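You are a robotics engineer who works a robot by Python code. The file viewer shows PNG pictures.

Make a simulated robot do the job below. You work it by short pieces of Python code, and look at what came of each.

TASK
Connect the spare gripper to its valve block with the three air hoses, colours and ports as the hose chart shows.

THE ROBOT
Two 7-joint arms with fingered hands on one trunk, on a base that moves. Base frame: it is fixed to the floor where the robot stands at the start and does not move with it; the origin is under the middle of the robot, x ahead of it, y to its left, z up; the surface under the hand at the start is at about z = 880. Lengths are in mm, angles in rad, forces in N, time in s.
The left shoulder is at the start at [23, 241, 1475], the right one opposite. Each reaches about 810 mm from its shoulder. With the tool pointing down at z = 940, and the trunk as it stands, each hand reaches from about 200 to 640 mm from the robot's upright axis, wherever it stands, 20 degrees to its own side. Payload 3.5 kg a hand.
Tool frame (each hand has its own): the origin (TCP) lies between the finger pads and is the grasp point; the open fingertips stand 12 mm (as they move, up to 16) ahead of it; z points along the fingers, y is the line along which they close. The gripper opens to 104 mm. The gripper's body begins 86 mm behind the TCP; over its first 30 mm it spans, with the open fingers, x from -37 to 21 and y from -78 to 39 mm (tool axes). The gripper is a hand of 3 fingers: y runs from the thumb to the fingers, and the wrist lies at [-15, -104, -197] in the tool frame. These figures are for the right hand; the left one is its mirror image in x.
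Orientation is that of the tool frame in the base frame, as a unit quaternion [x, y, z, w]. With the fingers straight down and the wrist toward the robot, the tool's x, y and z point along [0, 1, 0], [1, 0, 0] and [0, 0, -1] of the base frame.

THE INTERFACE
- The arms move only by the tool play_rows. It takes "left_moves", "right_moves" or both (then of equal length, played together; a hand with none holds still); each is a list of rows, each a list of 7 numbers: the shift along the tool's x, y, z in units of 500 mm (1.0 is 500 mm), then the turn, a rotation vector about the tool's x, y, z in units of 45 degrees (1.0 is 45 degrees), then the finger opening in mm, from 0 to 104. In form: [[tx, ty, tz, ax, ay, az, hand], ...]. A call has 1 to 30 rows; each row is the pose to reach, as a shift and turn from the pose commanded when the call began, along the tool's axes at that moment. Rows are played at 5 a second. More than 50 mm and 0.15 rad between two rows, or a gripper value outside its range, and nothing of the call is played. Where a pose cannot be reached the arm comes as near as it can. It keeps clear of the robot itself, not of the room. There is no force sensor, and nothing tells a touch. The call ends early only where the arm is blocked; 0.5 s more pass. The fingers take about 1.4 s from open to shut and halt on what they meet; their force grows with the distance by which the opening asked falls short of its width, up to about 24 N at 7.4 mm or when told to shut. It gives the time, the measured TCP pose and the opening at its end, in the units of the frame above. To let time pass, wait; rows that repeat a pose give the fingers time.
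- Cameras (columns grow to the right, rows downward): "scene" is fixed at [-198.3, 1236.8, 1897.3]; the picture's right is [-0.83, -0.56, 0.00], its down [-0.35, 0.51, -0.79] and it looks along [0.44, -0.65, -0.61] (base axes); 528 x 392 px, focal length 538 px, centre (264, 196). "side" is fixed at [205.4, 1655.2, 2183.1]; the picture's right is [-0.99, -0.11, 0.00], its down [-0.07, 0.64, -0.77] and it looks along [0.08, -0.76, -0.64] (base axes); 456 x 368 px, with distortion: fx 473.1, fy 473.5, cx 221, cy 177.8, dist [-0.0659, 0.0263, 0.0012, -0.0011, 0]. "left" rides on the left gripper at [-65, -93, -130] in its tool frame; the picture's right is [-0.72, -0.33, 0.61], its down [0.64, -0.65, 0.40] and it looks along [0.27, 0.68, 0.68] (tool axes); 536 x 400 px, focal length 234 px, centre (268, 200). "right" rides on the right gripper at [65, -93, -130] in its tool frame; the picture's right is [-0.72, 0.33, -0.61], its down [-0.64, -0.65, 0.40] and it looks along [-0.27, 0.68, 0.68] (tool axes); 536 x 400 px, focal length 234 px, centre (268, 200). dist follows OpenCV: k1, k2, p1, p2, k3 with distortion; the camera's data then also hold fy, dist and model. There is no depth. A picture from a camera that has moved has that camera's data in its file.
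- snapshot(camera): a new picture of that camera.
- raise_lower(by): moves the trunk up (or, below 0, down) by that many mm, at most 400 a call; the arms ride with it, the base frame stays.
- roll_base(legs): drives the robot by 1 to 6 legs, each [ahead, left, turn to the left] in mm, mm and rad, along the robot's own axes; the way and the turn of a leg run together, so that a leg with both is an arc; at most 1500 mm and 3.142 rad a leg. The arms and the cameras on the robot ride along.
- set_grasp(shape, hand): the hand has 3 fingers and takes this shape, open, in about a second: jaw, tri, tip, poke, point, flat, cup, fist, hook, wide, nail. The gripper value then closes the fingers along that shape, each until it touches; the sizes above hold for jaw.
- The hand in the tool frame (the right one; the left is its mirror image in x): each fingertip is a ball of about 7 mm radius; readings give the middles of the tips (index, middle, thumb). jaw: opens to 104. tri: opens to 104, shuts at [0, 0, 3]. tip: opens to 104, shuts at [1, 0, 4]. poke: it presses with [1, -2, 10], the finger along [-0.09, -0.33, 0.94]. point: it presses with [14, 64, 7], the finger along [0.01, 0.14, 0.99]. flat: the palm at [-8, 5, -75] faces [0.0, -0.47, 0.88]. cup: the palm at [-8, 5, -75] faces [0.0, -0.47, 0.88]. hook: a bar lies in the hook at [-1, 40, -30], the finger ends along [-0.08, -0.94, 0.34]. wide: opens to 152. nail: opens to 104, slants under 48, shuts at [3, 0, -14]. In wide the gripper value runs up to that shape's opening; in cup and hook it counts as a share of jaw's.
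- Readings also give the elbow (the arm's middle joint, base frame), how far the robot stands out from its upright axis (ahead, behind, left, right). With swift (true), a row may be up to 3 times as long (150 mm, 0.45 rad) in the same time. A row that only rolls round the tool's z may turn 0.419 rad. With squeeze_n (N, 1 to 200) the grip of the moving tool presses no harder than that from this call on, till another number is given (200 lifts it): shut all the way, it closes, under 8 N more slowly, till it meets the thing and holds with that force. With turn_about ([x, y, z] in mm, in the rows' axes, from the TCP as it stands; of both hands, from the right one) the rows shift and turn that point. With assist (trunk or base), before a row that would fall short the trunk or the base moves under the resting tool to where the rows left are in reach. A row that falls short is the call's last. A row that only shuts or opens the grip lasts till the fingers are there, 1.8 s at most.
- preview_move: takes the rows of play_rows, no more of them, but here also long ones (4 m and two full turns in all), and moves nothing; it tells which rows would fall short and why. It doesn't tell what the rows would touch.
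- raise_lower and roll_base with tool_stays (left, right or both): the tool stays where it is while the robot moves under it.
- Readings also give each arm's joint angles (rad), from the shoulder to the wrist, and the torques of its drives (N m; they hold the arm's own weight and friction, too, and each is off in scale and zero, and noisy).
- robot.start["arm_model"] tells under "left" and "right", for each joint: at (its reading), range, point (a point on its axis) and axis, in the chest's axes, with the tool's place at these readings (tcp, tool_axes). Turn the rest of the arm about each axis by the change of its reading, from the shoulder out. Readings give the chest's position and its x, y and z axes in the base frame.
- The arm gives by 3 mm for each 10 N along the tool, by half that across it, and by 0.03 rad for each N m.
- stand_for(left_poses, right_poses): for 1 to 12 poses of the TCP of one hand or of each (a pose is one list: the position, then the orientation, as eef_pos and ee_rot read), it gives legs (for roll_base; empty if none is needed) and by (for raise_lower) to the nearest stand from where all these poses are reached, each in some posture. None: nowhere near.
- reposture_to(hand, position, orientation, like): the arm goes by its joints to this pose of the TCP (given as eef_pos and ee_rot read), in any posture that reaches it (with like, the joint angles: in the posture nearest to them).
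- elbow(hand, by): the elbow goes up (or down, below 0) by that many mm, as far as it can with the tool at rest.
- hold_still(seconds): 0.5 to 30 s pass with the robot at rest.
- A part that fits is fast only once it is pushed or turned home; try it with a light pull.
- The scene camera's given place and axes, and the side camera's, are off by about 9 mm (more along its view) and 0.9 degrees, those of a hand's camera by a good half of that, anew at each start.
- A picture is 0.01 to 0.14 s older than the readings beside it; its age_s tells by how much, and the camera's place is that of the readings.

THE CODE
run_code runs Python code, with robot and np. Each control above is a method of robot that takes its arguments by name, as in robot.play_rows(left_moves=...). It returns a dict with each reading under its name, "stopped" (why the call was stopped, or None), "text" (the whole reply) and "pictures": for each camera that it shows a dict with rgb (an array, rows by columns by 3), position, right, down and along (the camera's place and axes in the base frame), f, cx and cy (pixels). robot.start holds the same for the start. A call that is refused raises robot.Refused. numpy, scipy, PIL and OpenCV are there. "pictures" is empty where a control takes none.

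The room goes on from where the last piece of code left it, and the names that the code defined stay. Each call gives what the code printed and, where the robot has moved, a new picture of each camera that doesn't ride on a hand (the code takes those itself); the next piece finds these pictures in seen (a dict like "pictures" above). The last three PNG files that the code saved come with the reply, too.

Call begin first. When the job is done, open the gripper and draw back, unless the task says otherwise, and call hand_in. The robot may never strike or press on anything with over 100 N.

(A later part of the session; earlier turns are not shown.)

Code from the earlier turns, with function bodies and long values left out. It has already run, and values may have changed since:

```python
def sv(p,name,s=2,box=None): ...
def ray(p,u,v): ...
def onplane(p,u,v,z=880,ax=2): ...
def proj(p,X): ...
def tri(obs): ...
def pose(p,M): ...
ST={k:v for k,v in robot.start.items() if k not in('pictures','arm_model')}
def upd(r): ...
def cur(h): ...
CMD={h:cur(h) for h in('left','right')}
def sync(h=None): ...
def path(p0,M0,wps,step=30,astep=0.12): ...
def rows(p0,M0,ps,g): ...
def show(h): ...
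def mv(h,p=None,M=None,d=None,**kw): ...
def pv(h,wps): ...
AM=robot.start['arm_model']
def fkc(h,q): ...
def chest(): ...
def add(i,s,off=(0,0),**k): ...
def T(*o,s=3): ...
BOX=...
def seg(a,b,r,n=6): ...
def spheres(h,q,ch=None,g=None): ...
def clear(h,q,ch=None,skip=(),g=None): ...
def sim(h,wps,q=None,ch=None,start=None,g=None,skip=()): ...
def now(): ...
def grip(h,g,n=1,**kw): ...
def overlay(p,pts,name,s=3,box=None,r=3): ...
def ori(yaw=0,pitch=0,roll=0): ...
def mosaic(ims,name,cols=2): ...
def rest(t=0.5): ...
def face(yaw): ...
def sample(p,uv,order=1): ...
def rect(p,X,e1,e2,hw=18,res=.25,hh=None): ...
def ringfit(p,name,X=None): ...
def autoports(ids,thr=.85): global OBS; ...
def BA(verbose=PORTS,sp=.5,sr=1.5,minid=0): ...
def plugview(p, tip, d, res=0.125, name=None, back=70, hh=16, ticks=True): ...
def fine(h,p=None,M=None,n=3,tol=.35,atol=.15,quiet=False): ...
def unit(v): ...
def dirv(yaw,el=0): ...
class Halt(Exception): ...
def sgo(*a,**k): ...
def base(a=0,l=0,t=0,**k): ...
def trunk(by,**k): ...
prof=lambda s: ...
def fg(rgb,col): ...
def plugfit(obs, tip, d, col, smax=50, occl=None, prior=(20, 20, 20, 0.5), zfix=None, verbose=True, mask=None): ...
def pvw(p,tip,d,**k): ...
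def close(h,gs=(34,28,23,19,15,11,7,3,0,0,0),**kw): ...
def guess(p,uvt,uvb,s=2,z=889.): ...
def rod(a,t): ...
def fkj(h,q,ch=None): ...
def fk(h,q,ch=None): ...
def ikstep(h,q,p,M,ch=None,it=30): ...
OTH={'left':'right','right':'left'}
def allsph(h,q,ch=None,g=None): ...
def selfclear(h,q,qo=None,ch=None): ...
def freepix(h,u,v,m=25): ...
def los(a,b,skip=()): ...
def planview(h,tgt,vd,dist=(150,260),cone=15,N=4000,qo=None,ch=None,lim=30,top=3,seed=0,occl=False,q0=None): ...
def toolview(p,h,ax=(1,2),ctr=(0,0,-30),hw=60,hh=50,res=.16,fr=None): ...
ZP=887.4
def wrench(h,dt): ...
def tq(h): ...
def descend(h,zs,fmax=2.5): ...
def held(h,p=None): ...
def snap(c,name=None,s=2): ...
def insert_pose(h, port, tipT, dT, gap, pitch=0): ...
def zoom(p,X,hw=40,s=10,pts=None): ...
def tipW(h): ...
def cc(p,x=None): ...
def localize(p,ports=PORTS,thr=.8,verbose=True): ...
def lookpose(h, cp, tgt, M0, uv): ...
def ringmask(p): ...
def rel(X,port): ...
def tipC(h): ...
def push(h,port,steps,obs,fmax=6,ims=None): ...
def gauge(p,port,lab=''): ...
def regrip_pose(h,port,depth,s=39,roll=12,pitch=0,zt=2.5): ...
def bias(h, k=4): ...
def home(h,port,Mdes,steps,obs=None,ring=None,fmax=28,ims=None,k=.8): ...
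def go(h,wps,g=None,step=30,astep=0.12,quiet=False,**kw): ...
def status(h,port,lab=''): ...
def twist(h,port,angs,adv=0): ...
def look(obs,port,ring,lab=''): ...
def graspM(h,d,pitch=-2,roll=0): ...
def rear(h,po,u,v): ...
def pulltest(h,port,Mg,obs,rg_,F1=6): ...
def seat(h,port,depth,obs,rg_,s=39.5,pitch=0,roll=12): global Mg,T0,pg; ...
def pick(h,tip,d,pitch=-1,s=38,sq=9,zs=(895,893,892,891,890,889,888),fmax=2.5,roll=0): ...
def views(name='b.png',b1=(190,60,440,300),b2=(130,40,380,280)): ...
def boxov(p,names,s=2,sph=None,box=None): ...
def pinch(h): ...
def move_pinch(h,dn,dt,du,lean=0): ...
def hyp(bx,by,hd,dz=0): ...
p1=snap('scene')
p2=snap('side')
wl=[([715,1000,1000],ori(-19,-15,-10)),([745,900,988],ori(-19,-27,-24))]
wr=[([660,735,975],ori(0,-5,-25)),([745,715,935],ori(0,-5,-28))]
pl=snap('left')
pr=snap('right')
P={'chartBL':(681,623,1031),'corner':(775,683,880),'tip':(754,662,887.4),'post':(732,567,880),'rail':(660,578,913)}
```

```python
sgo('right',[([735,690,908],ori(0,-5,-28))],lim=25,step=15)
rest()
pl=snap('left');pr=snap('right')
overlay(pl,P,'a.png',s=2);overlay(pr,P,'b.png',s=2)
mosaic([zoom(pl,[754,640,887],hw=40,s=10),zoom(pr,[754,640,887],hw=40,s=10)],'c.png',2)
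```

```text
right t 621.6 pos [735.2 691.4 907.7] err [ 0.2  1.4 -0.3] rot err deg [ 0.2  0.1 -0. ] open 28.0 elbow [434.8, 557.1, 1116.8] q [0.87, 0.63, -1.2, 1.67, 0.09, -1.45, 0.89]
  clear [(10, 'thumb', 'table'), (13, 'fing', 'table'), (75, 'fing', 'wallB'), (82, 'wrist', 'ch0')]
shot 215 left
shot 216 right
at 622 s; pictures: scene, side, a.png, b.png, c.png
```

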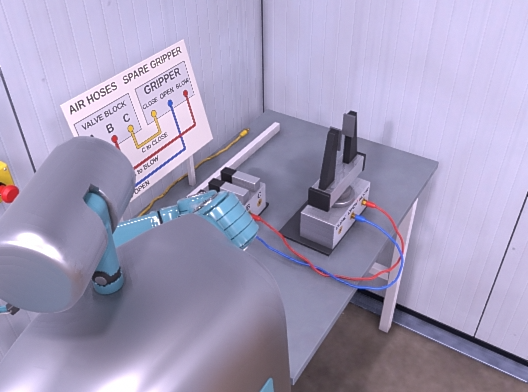

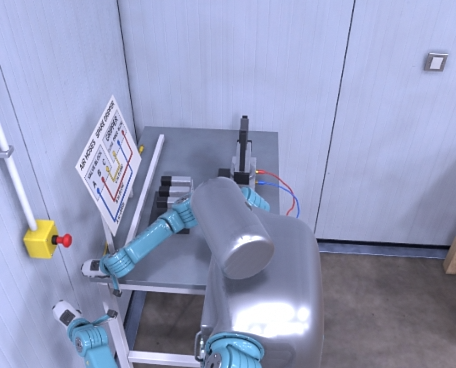

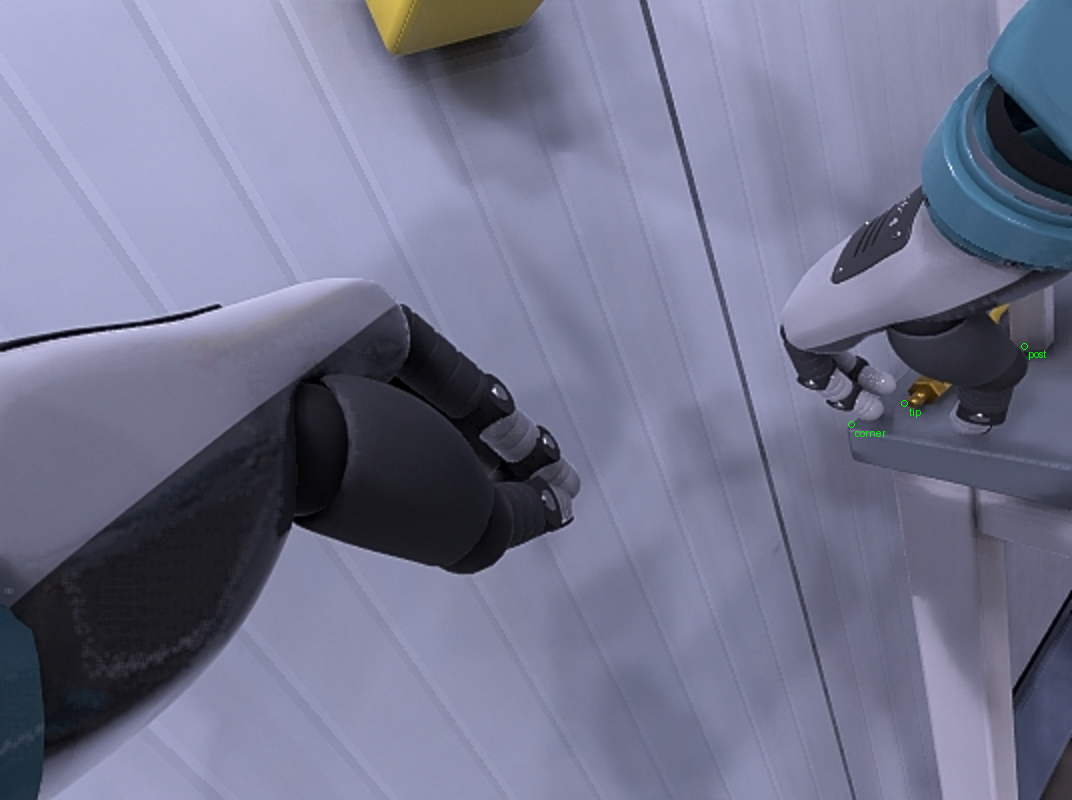

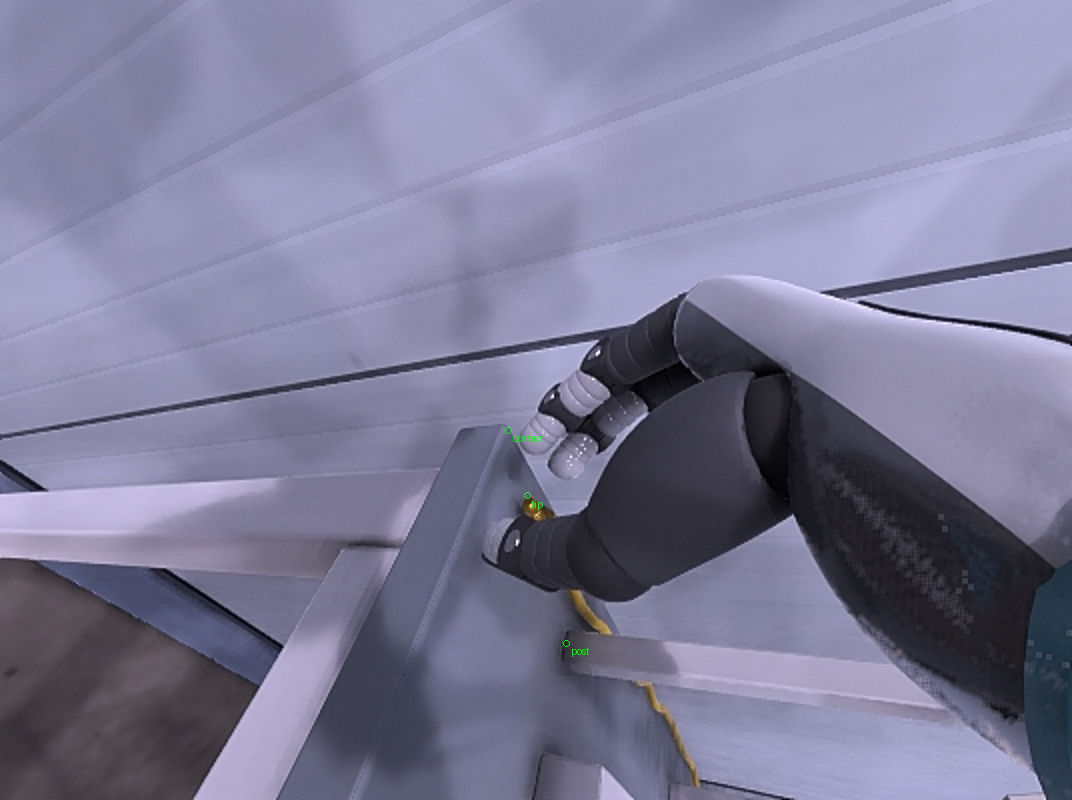

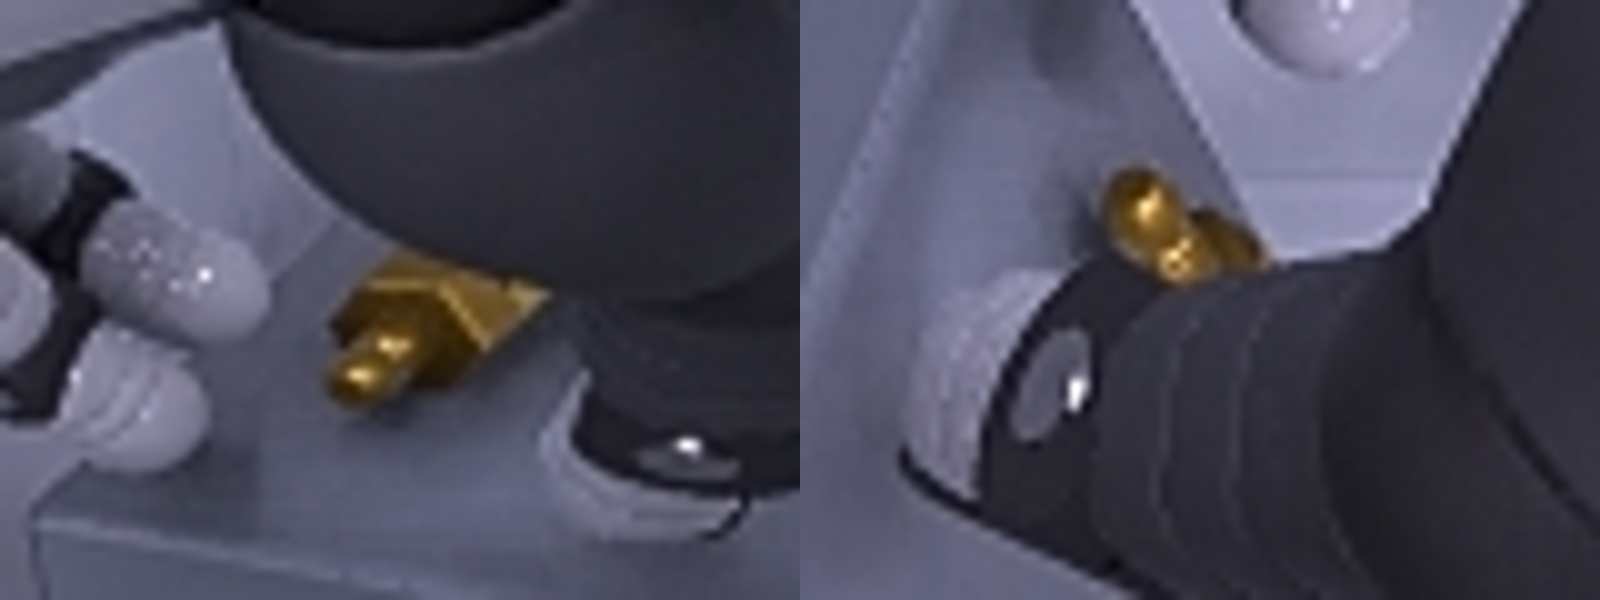

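```python
mv('right',d=[5,0,4],quiet=True);grip('right',84,n=3);rest()
pl=snap('left');pr=snap('right')
tip,d=plugfit([(pr,None)],np.array([752,661,ZP]),dirv(90),'yellow',zfix=ZP)
tip2,d2=plugfit([(pl,None)],tip,d,'yellow',zfix=ZP)
tip3,d3=plugfit([(pl,None),(pr,None)],tip,d,'yellow',zfix=ZP)
mosaic([zoom(pl,[754,640,887],hw=40,s=8),zoom(pr,[754,640,887],hw=40,s=8),pvw(pl,tip3,d3),pvw(pr,tip3,d3)],'c.png',2)
```

```text
right opening 85.8 [[5.9, 48.7, 4.0], [-11.1, 49.4, 3.3], [-0.5, -50.0, 3.7]]
shot 217 left
shot 218 right
tip [752.14, 660.85, 887.4] dir [-0.028, 1.0, 0.0] yaw 91.6 el 0.0 rms 0.323
tip [750.83, 661.45, 887.4] dir [0.005, 1.0, 0.0] yaw 89.7 el 0.0 rms 0.300
tip [751.71, 661.25, 887.41] dir [-0.002, 1.0, -0.0] yaw 90.1 el -0.0 rms 0.335
at 625 s; pictures: scene, side, c.png
```

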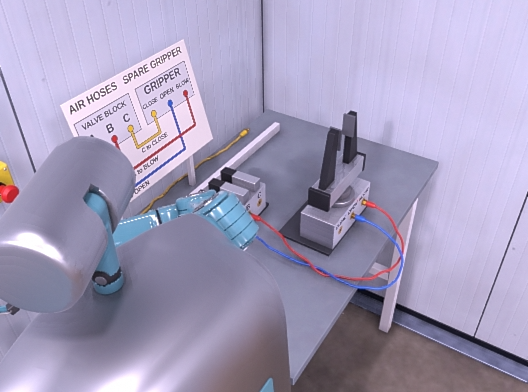

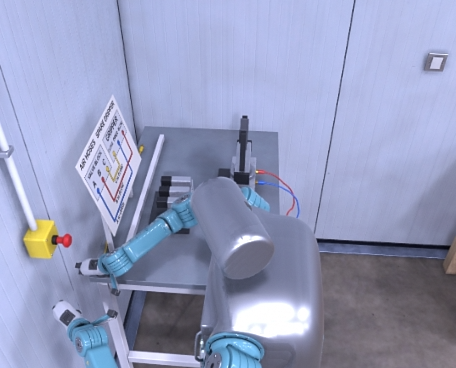

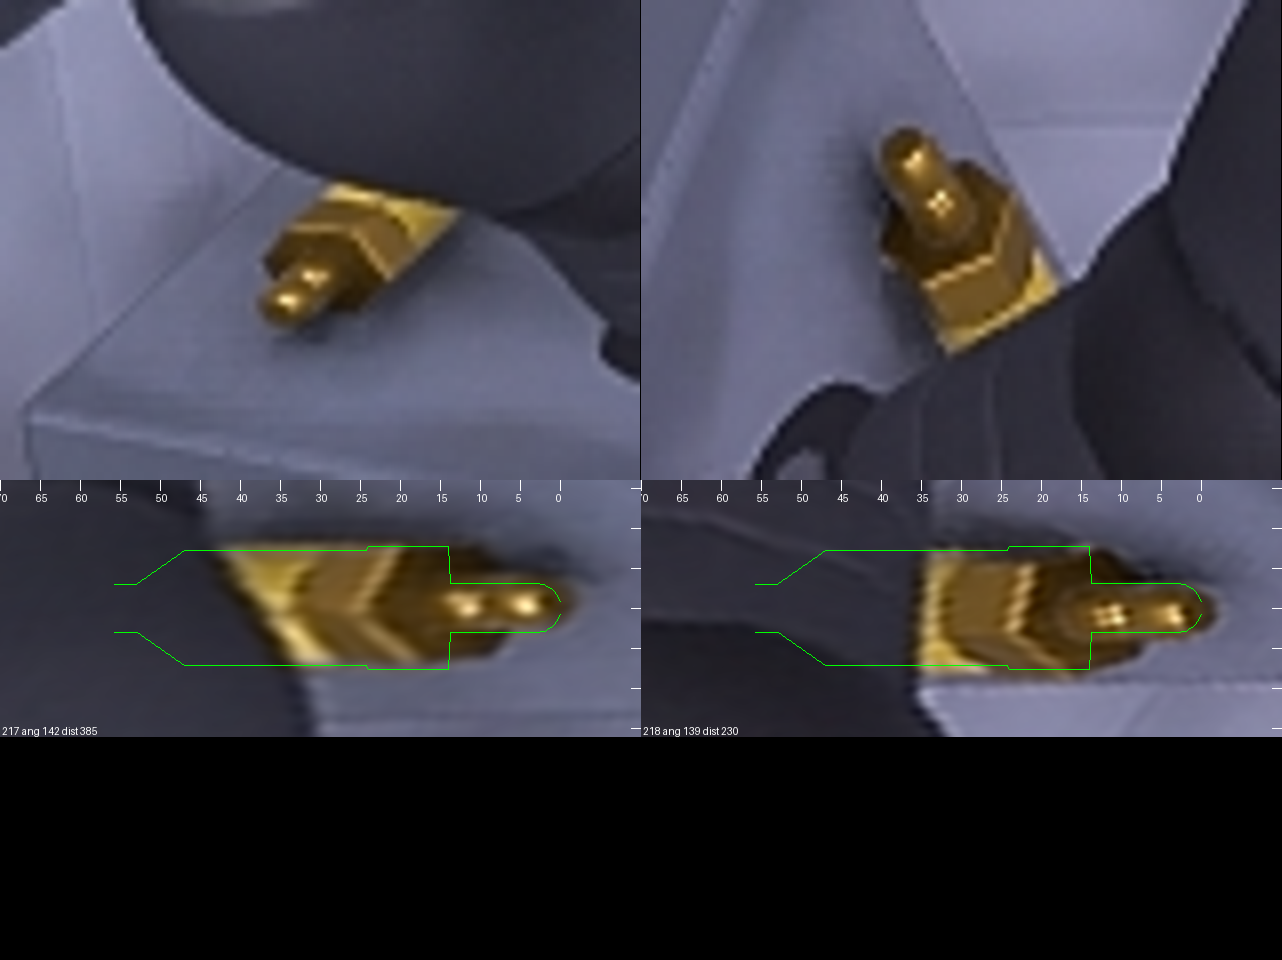

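```python
tip,d=np.array([752,661,ZP]),dirv(90)
Mg=ori(0,-5,-24);G=tip-23*d
grip('right',34,n=2)
sim('right',[([G[0],G[1]+35,915],Mg),([G[0],G[1],912],Mg),([G[0],G[1],892],Mg)],skip=('table',))
sgo('right',[([G[0],G[1]+35,912],Mg),([G[0],G[1]+10,906],Mg)],lim=14,step=10)
rest()
pl=snap('left');ps=snap('side');pr=snap('right')
sp=[x for k,v in spheres('right',ST['right_joint angles']).items() if k in('wrist','palm') for x in v]
mosaic([boxov(pl,[],s=3,box=(300,0,536,260)),boxov(ps,['ch0','ch1'],s=7,sph=sp,box=(60,200,170,310))],'a.png',2)
zoom(pr,G,hw=60,s=7).save('b.png')
```

```text
right opening 34.1 [[6.1, 24.4, 4.6], [-11.2, 23.5, 4.6], [0.2, -24.8, 3.8]]
sim right ikerr 0.0 q [0.84, 0.73, -1.15, 1.59, 0.17, -1.23, 0.86] elbow [ 419.4  530.1 1122.5] [(18, 'wrist', 'ch0'), (19, 'wrist', 'ch1'), (23, 'wrist', 'ch2'), (26, 'palm', 'ch0'), (32, 'wrist', 'ch3')]
right t 628.3 pos [751.8 649.3 905.2] err [-0.2  1.3 -0.8] rot err deg [-0.2  0.  -0.1] open 34.6 elbow [422.4, 534.0, 1128.4] q [0.87, 0.73, -1.16, 1.62, 0.18, -1.28, 0.87]
  clear [(10, 'thumb', 'table'), (11, 'fing', 'table'), (31, 'wrist', 'ch0'), (32, 'wrist', 'ch1')]
shot 219 left
shot 220 side
shot 221 right
at 629 s; pictures: scene, side, a.png, b.png
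```

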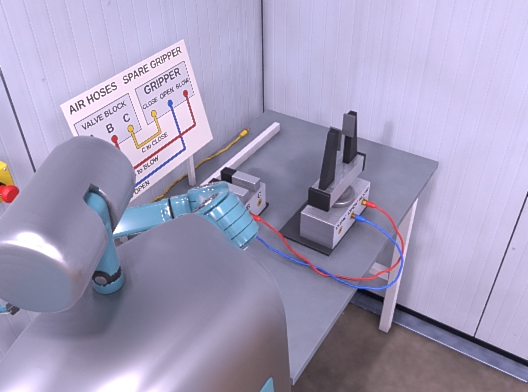

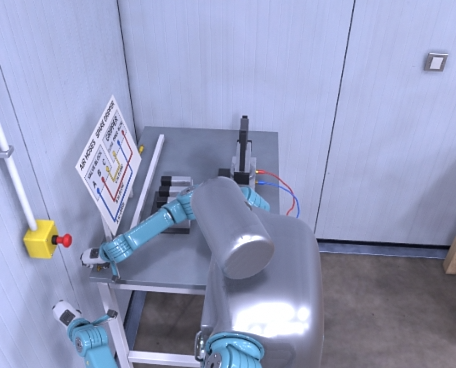

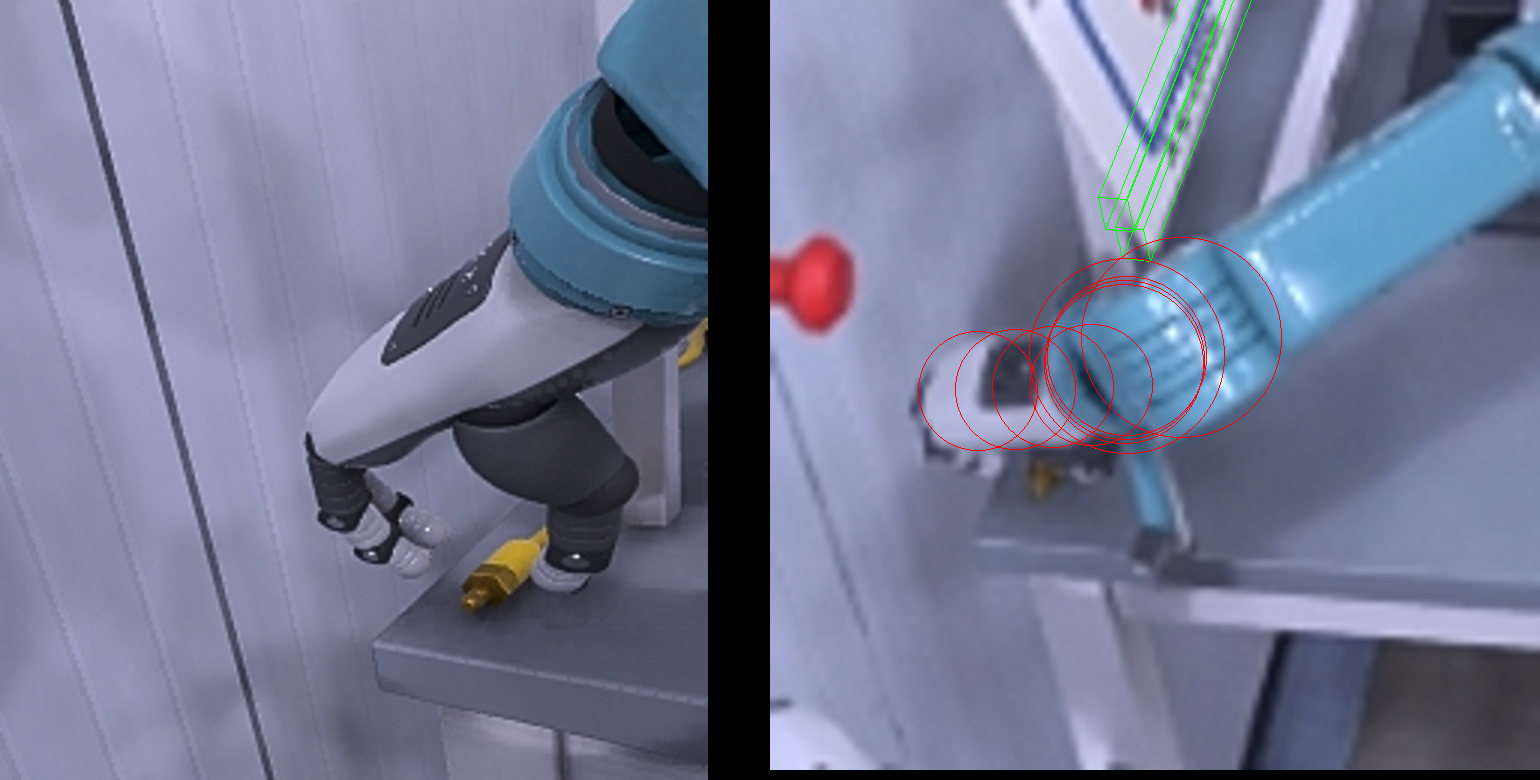

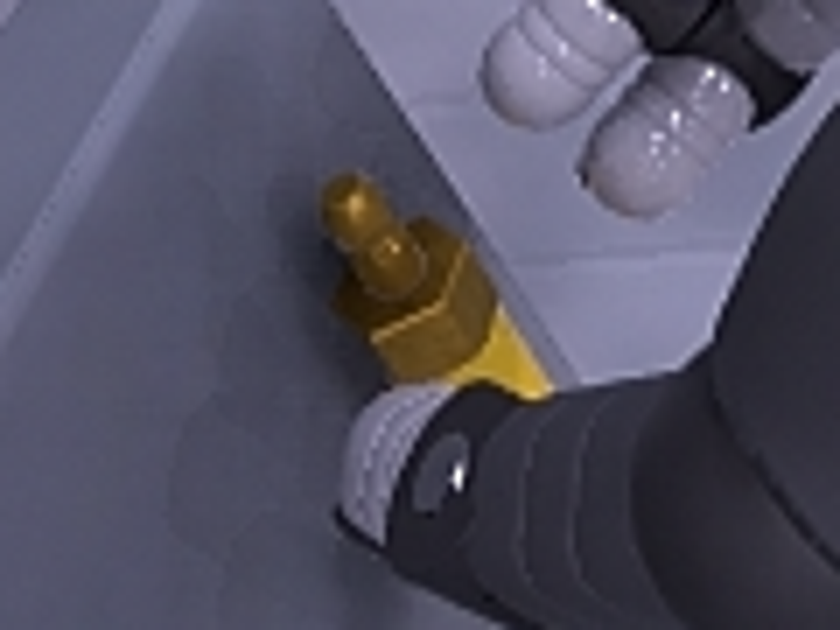

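```python
tip,d=plugfit([(pl,None),(pr,None)],tip,d,'yellow',zfix=ZP,occl=22)
h='right';G=tip-24*d
bias(h);grip(h,26,n=4)
mv(h,[G[0],G[1],899],step=5,quiet=True)
descend(h,(896,894,893,892,891,890),fmax=2.0);mv(h,d=[0,0,.3],quiet=True)
ims=[held(h),zoom(snap('left'),G,hw=33,s=7.5)]
grip(h,0,squeeze_n=6);rest();ims+=[held(h),zoom(snap('left'),G,hw=33,s=7.5)]
mosaic(ims,'a.png',2);print(clear(h,ST[h+'_joint angles'],skip=('table',))[:3])
```

```text
tip [752.52, 659.59, 887.41] dir [-0.027, 1.0, -0.0] yaw 91.6 el -0.0 rms 0.150
bias [0.2 1.3 0.3] [0.4 0.5 0.6]
right opening 23.0 [[6.3, 20.0, 4.4], [-11.0, 19.4, 3.9], [0.5, -19.6, 3.3]]
896 [752.7, 636.2, 895.9] F [-0. -0. -0.]
894 [752.8, 634.8, 896.2] F [0.5 0.6 0.4]
893 [752.9, 635.1, 895.7] F [-2.   0.8  4. ]
shot 222 right
25.9 [[6.3, 20.0, 4.4], [-11.0, 19.4, 3.9], [-1.5, -21.5, 2.4]]
shot 223 left
right opening 5.9 [[5.9, 11.3, 5.0], [-11.8, 10.3, 4.0], [-0.6, -14.2, 2.8]]
shot 224 right
5.8 [[5.9, 11.3, 5.0], [-11.8, 10.3, 4.0], [-0.6, -14.2, 2.8]]
shot 225 left
[(18, 'wrist', 'ch0'), (21, 'wrist', 'ch1'), (29, 'wrist', 'ch2')]
at 638 s; pictures: scene, side, a.png
```

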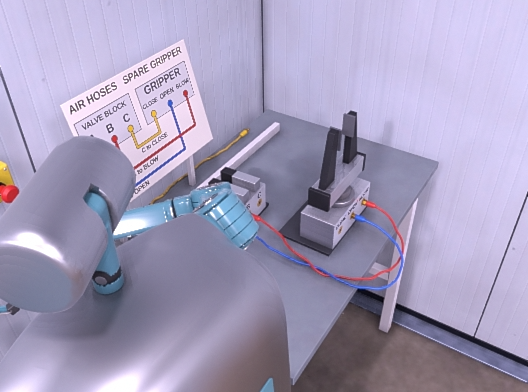

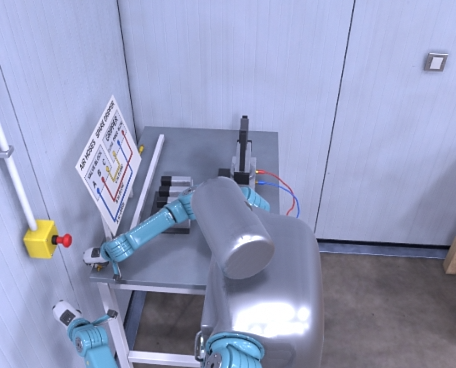

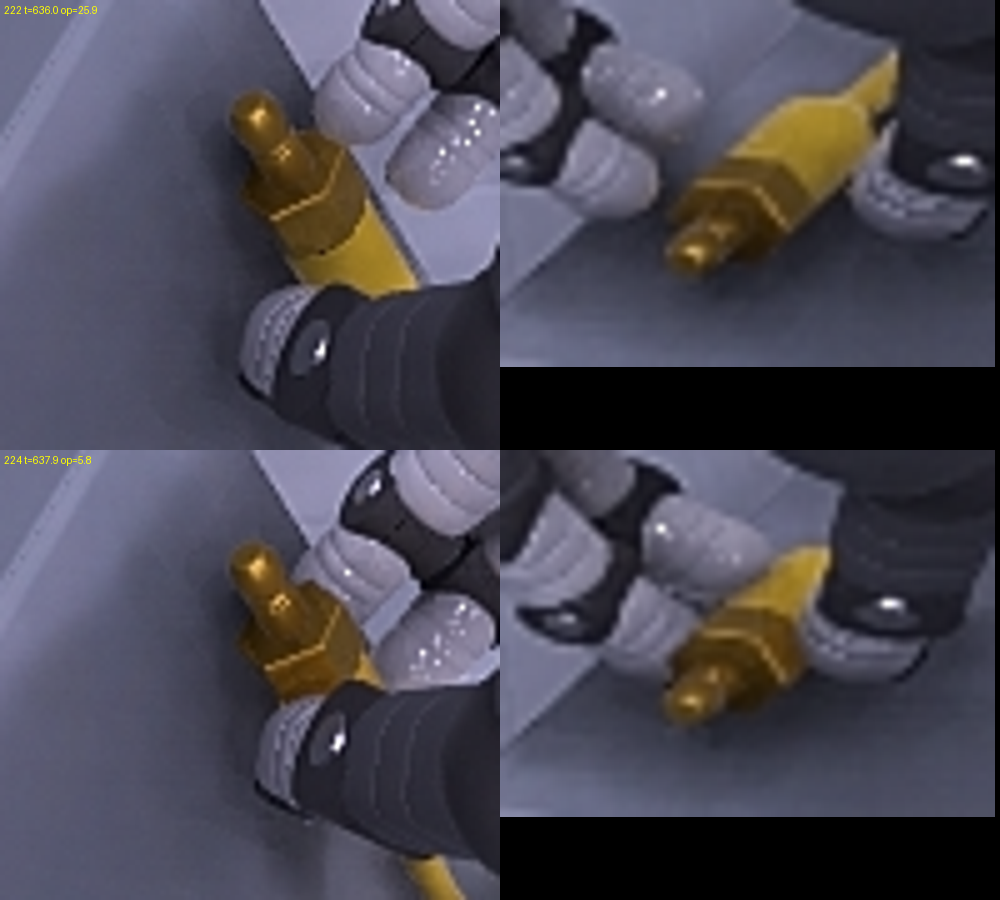

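```python
def simq(h,wps,ch,start,q=None,g=26,skip=('table',),qo=None):
    q=ST[h+'_joint angles'] if q is None else q;best={};em=0;mg=9;sc=1e9
    rg=np.array(AM[h]['range'])
    for p,M in path(*start,wps,25,0.1):
        q,e=ikstep(h,q,p,M,ch);em=max(em,e)
    cl=clear(h,q,ch,skip,g)[:3];m=np.minimum(q-rg[:,0],rg[:,1]-q)
    return q,round(e,3),cl,(int(m.argmin())+1,round(m.min(),2)),selfclear(h,q,ST[OTH[h]+'_joint angles'] if qo is None else qo,ch),fk(h,q,ch)[2][3].round()
print(np.array(AM['left']['range']).round(2).tolist())
for G_,dd in[((705,660),112),((670,655),128),((630,650),142),((690,700),110)]:
  for bx,by,hd in[(200,950,-60),(200,950,-75),(260,945,-75),(200,950,-90),(260,945,-90),(260,945,-55)]:
    ch,st=hyp(bx,by,hd)
    M=ori(dd-90,-1,0)
    r=simq('left',[([G_[0]-60,G_[1],960],ori(dd-90-30,-1,0)),([G_[0],G_[1],892.5],M)],ch,st['left'])
    print(G_,dd,(bx,by,hd),r[0].round(2).tolist(),*r[1:])
```

```text
[[-1.15, 2.97], [-0.4, 2.57], [-2.57, 2.57], [0.03, 2.51], [-2.86, 2.86], [-2.01, 2.01], [-3.0, 3.0]]
(705, 660) 112 (200, 950, -60) [0.57, 0.16, -0.39, 1.44, -0.36, -1.93, 1.58] 0.0 [(10, 'wrist', 'ch0'), (11, 'palm', 'ch0'), (15, 'wrist', 'ch1')] (6, np.float64(0.08)) (338, 69) [ 549.  905. 1039.]
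(705, 660) 112 (200, 950, -75) [0.3, 0.14, 0.07, 1.74, -0.59, -1.93, 1.36] 0.0 [(10, 'wrist', 'ch0'), (11, 'palm', 'ch0'), (15, 'wrist', 'ch1')] (6, np.float64(0.08)) (377, 53) [ 513.  887. 1005.]
(705, 660) 112 (260, 945, -75) [0.23, -0.06, 0.07, 1.85, -0.79, -1.93, 1.32] 0.0 [(10, 'wrist', 'ch0'), (11, 'palm', 'ch0'), (15, 'wrist', 'ch1')] (6, np.float64(0.08)) (377, 4) [511. 883. 997.]
(705, 660) 112 (200, 950, -90) [0.06, 0.16, 0.42, 1.96, -0.55, -1.94, 1.31] 0.0 [(10, 'wrist', 'ch0'), (11, 'palm', 'ch0'), (15, 'wrist', 'ch1')] (6, np.float64(0.07)) (377, 62) [504. 879. 993.]
(705, 660) 112 (260, 945, -90) [0.06, -0.04, 0.37, 2.07, -0.76, -1.93, 1.26] 0.0 [(10, 'wrist', 'ch0'), (11, 'palm', 'ch0'), (15, 'wrist', 'ch1')] (6, np.float64(0.07)) (377, 11) [501. 875. 987.]
(705, 660) 112 (260, 945, -55) [0.49, -0.14, -0.31, 1.45, -0.7, -1.89, 1.46] 0.0 [(10, 'wrist', 'ch0'), (11, 'palm', 'ch0'), (15, 'wrist', 'ch1')] (6, np.float64(0.11)) (253, 1) [ 527.  897. 1028.]
(670, 655) 128 (200, 950, -60) [0.58, -0.19, -0.06, 1.31, -0.83, -1.93, 1.6] 0.0 [(23, 'cam', 'ch0'), (23, 'palm', 'ch0'), (34, 'cam', 'ch1')] (6, np.float64(0.08)) (303, 9) [ 468.  855. 1044.]
(670, 655) 128 (200, 950, -75) [0.4, -0.13, 0.23, 1.64, -0.92, -1.94, 1.45] 0.0 [(23, 'cam', 'ch0'), (23, 'palm', 'ch0'), (34, 'cam', 'ch1')] (6, np.float64(0.06)) (374, 4) [ 447.  838. 1015.]
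(670, 655) 128 (260, 945, -75) [0.33, -0.27, 0.17, 1.73, -1.04, -1.97, 1.48] 0.0 [(23, 'cam', 'ch0'), (23, 'palm', 'ch0'), (34, 'cam', 'ch1')] (6, np.float64(0.04)) (362, -34) [ 460.  844. 1014.]
(670, 655) 128 (200, 950, -90) [0.26, -0.09, 0.54, 1.89, -0.91, -1.94, 1.34] 0.0 [(23, 'cam', 'ch0'), (23, 'palm', 'ch0'), (34, 'cam', 'ch1')] (6, np.float64(0.07)) (377, 7) [430. 822. 997.]
(670, 655) 128 (260, 945, -90) [0.21, -0.23, 0.44, 1.98, -1.02, -1.97, 1.39] 0.0 [(23, 'cam', 'ch0'), (23, 'palm', 'ch0'), (34, 'cam', 'ch1')] (6, np.float64(0.03)) (369, -36) [446. 832. 999.]
(670, 655) 128 (260, 945, -55) [0.52, -0.35, -0.16, 1.3, -0.93, -1.94, 1.65] 0.0 [(23, 'cam', 'ch0'), (23, 'palm', 'ch0'), (34, 'cam', 'ch1')] (2, np.float64(0.05)) (218, -28) [ 483.  862. 1048.]
(630, 650) 142 (200, 950, -60) [0.64, -0.37, 0.11, 1.19, -1.03, -1.97, 1.8] 0.0 [(35, 'cam', 'ch0'), (45, 'cam', 'ch1'), (47, 'palm', 'ch0')] (2, np.float64(0.04)) (272, -10) [ 431.  826. 1066.]
(630, 650) 142 (200, 950, -75) [0.49, -0.29, 0.34, 1.56, -1.11, -1.99, 1.64] 0.0 [(35, 'cam', 'ch0'), (45, 'cam', 'ch1'), (47, 'palm', 'ch0')] (6, np.float64(0.02)) (361, -16) [ 408.  808. 1034.]
(630, 650) 142 (260, 945, -75) [0.4, -0.4, 0.25, 1.63, -1.16, -2.01, 1.7] 0.029 [(32, 'cam', 'ch0'), (44, 'cam', 'ch1'), (46, 'palm', 'ch0')] (2, np.float64(0.0)) (332, -50) [ 429.  821. 1033.]
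(630, 650) 142 (200, 950, -90) [0.38, -0.23, 0.6, 1.83, -1.1, -2.0, 1.51] 0.0 [(35, 'cam', 'ch0'), (45, 'cam', 'ch1'), (47, 'palm', 'ch0')] (6, np.float64(0.01)) (370, -14) [ 390.  790. 1013.]
(630, 650) 142 (260, 945, -90) [0.33, -0.38, 0.52, 1.9, -1.2, -2.01, 1.57] 0.0 [(35, 'cam', 'ch0'), (45, 'cam', 'ch1'), (47, 'palm', 'ch0')] (6, np.float64(0.0)) (351, -53) [ 403.  802. 1020.]
(630, 650) 142 (260, 945, -55) [0.58, -0.4, -0.14, 1.13, -0.89, -2.01, 1.96] 0.066 [(30, 'cam', 'ch0'), (44, 'cam', 'ch1'), (47, 'palm', 'ch0')] (2, np.float64(0.0)) (188, -26) [ 478.  844. 1063.]
(690, 700) 110 (200, 950, -60) [0.38, 0.07, -0.22, 1.67, -0.56, -1.91, 1.38] 0.0 [(35, 'cam', 'ch0'), (45, 'cam', 'ch1'), (47, 'wrist', 'ch0')] (6, np.float64(0.09)) (346, 37) [ 506.  935. 1011.]
(690, 700) 110 (200, 950, -75) [0.15, 0.11, 0.11, 1.93, -0.61, -1.93, 1.29] 0.0 [(35, 'cam', 'ch0'), (45, 'cam', 'ch1'), (47, 'wrist', 'ch0')] (6, np.float64(0.08)) (377, 42) [494. 925. 993.]
(690, 700) 110 (260, 945, -75) [0.09, -0.07, 0.05, 2.02, -0.8, -1.93, 1.27] 0.0 [(35, 'cam', 'ch0'), (45, 'cam', 'ch1'), (47, 'wrist', 'ch0')] (6, np.float64(0.08)) (377, -7) [496. 924. 989.]
(690, 700) 110 (200, 950, -90) [0.14, 1.38, -0.72, 2.12, 0.74, -1.76, 2.71] 0.0 [(-36, 'upper', 'estop'), (-30, 'fore', 'estop'), (35, 'cam', 'ch0')] (6, np.float64(0.25)) (377, 218) [ 735.  876. 1214.]
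(690, 700) 110 (260, 945, -90) [-0.11, -0.03, 0.33, 2.22, -0.69, -1.96, 1.3] 0.0 [(35, 'cam', 'ch0'), (45, 'cam', 'ch1'), (47, 'wrist', 'ch0')] (6, np.float64(0.05)) (377, 14) [503. 926. 987.]
(690, 700) 110 (260, 945, -55) [0.34, -0.11, -0.33, 1.68, -0.72, -1.93, 1.38] 0.0 [(35, 'cam', 'ch0'), (45, 'cam', 'ch1'), (47, 'wrist', 'ch0')] (6, np.float64(0.08)) (264, -8) [ 513.  936. 1008.]
at 638 s; pictures: none, as the robot has not moved
```

```python
h='right';p0=CMD[h][0].copy();print(p0)
mv(h,[p0[0],p0[1]+3,896.5],quiet=True)
T0=tq(h)
w=[([750,655,897],ori(3,-5,-24)),([742,672,897],ori(8,-5,-24))]
go(h,w,step=5,astep=.03);print(wrench(h,tq(h)-T0))
ims=[held(h),zoom(snap('left'),CMD[h][0],hw=60,s=5)]
mosaic(ims,'a.png',2);pr=snap('right','b.png')
print(selfclear(h,ST[h+'_joint angles']))
# table edge from the pictures
```

```text
[753.2 635.6 893.3]
right t 640.5 pos [740.4 671.9 896.2] err [-1.6 -0.1 -0.8] rot err deg [0.2 0.1 0.2] open 6.7 elbow [412.4, 526.7, 1124.9] q [0.84, 0.75, -1.18, 1.69, 0.17, -1.19, 0.81]
[ 4.6  1.  -2. ]
shot 226 right
6.7 [[6.1, 11.9, 5.6], [-10.2, 9.4, 3.2], [-0.6, -14.2, 2.8]]
shot 227 left
shot 228 right
(140, 179)
at 641 s; pictures: scene, side, a.png, b.png
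```

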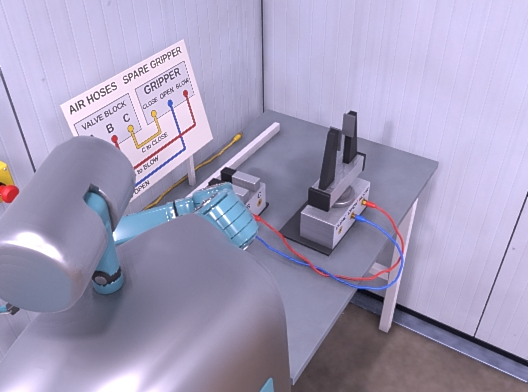

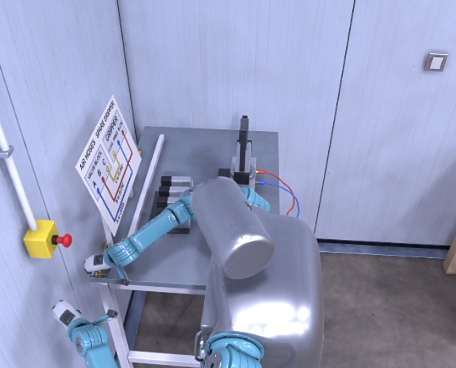

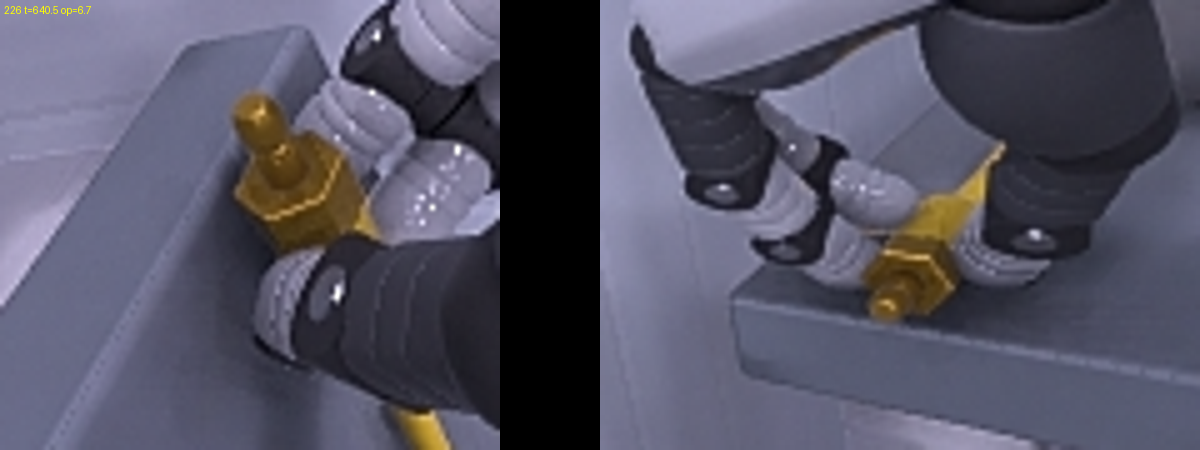

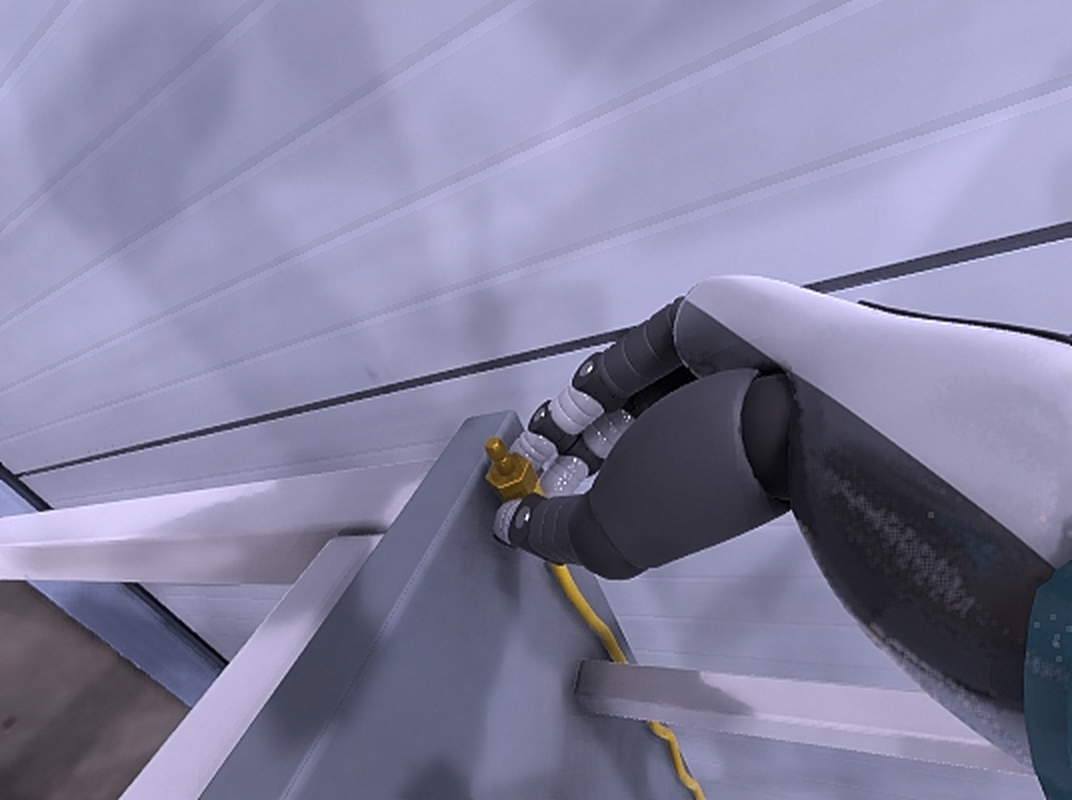

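```python
c=cc(pr)
for uv in[(514,413),(296,798),(400,615),(600,595),(630,645),(578,660),(574,694)]:print(uv,onplane(c,uv[0]/2,uv[1]/2,880))
w=[([725,686,897],ori(14,-5,-24)),([700,697,897],ori(22,-5,-24))]
go(h,w,step=5,astep=.03);rest()
pl=snap('left');pr=snap('right','b.png')
mosaic([held(h,pr),zoom(pl,CMD[h][0],hw=90,s=3.4)],'a.png',2)
```

```text
(514, 413) [774.3 685.8 880. ]
(296, 798) [640.6 681.  880. ]
(400, 615) [680.9 682.3 880. ]
(600, 595) [774.9 568.4 880. ]
(630, 645) [781.4 515.6 880. ]
(578, 660) [735.1 575.4 880. ]
(574, 694) [722.1 571.6 880. ]
right t 643.0 pos [699.5 696.4 895.8] err [-0.5 -0.6 -1.2] rot err deg [-0.1 -0.2  0. ] open 6.7 elbow [394.0, 499.3, 1136.4] q [0.8, 0.88, -1.24, 1.89, 0.15, -1.08, 0.76]
shot 229 left
shot 230 right
6.7 [[6.1, 11.9, 5.6], [-10.2, 9.4, 3.2], [-0.1, -14.1, 4.3]]
at 644 s; pictures: scene, side, b.png, a.png
```

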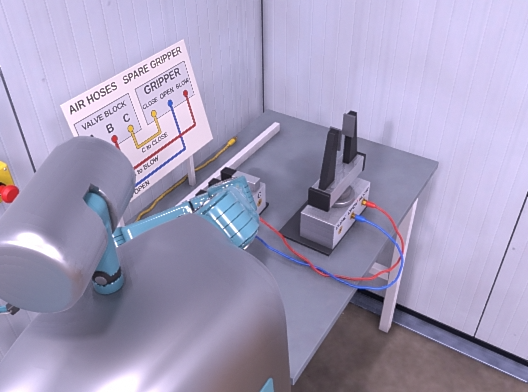

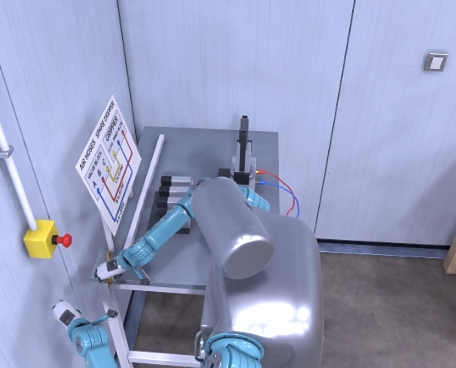

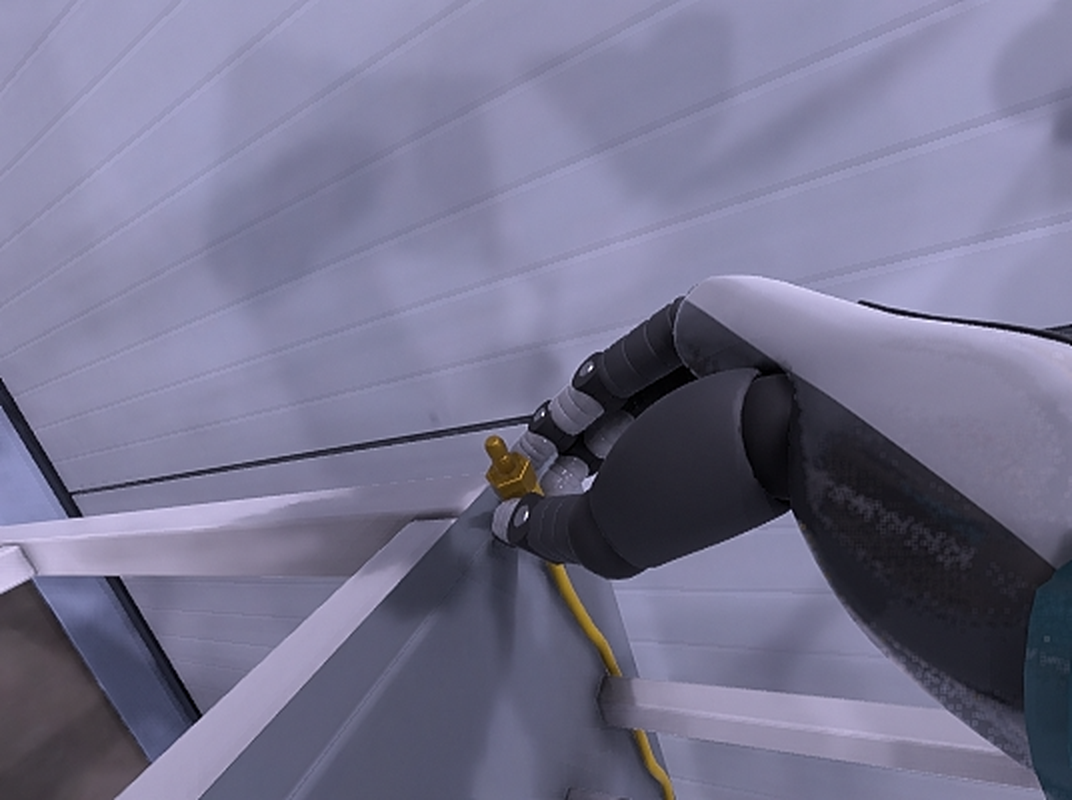

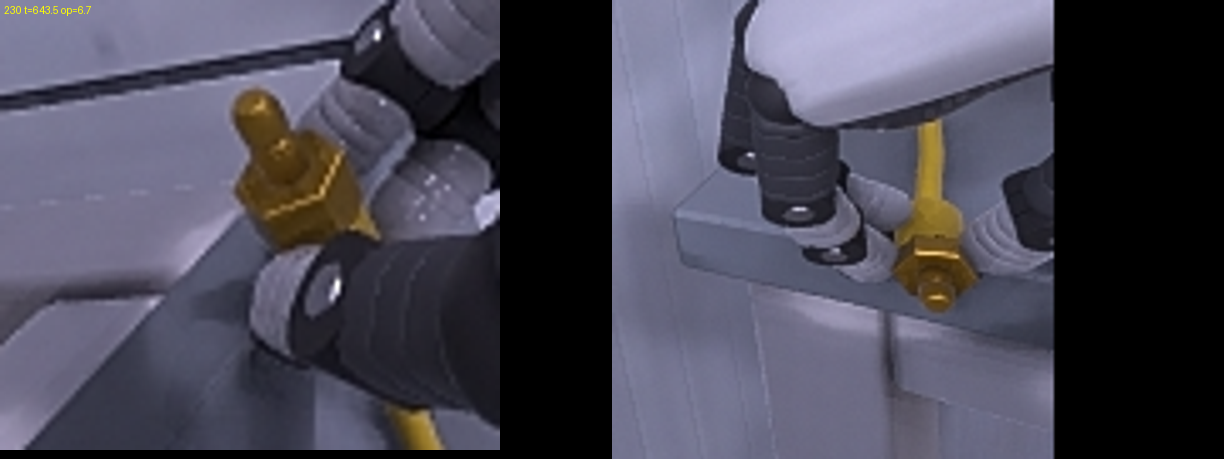

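```python
mv(h,d=7*dirv(112)+[0,0,-1],step=4,quiet=True);rest()
pl=snap('left');pr=snap('right')
t0=CMD[h][0]+24*dirv(112);t0[2]=888
tip,d=plugfit([(pl,None),(pr,None)],t0,dirv(112),'yellow',occl=16)
ims=[held(h,pr),zoom(pl,CMD[h][0],hw=60,s=5)]
grip(h,17,n=3);rest();grip(h,26,n=3);rest(1)
pl=snap('left');pr=snap('right')
ims+=[held(h,pr),zoom(pl,CMD[h][0],hw=60,s=5)]
mosaic(ims,'a.png',2)
```

```text
shot 231 left
shot 232 right
tip [684.9, 728.58, 890.98] dir [-0.375, 0.927, 0.027] yaw 112.0 el 1.6 rms 0.082
6.7 [[6.1, 11.9, 5.6], [-10.2, 9.4, 3.2], [-0.1, -14.1, 4.3]]
right opening 18.3 [[6.0, 16.2, 3.5], [-11.1, 16.4, 4.1], [0.0, -16.9, 3.6]]
right opening 25.6 [[6.9, 18.7, 4.3], [-10.9, 19.8, 3.9], [0.1, -20.9, 2.1]]
shot 233 left
shot 234 right
25.6 [[6.9, 18.7, 4.3], [-10.9, 19.8, 3.9], [0.1, -20.9, 2.1]]
at 649 s; pictures: scene, side, a.png
```

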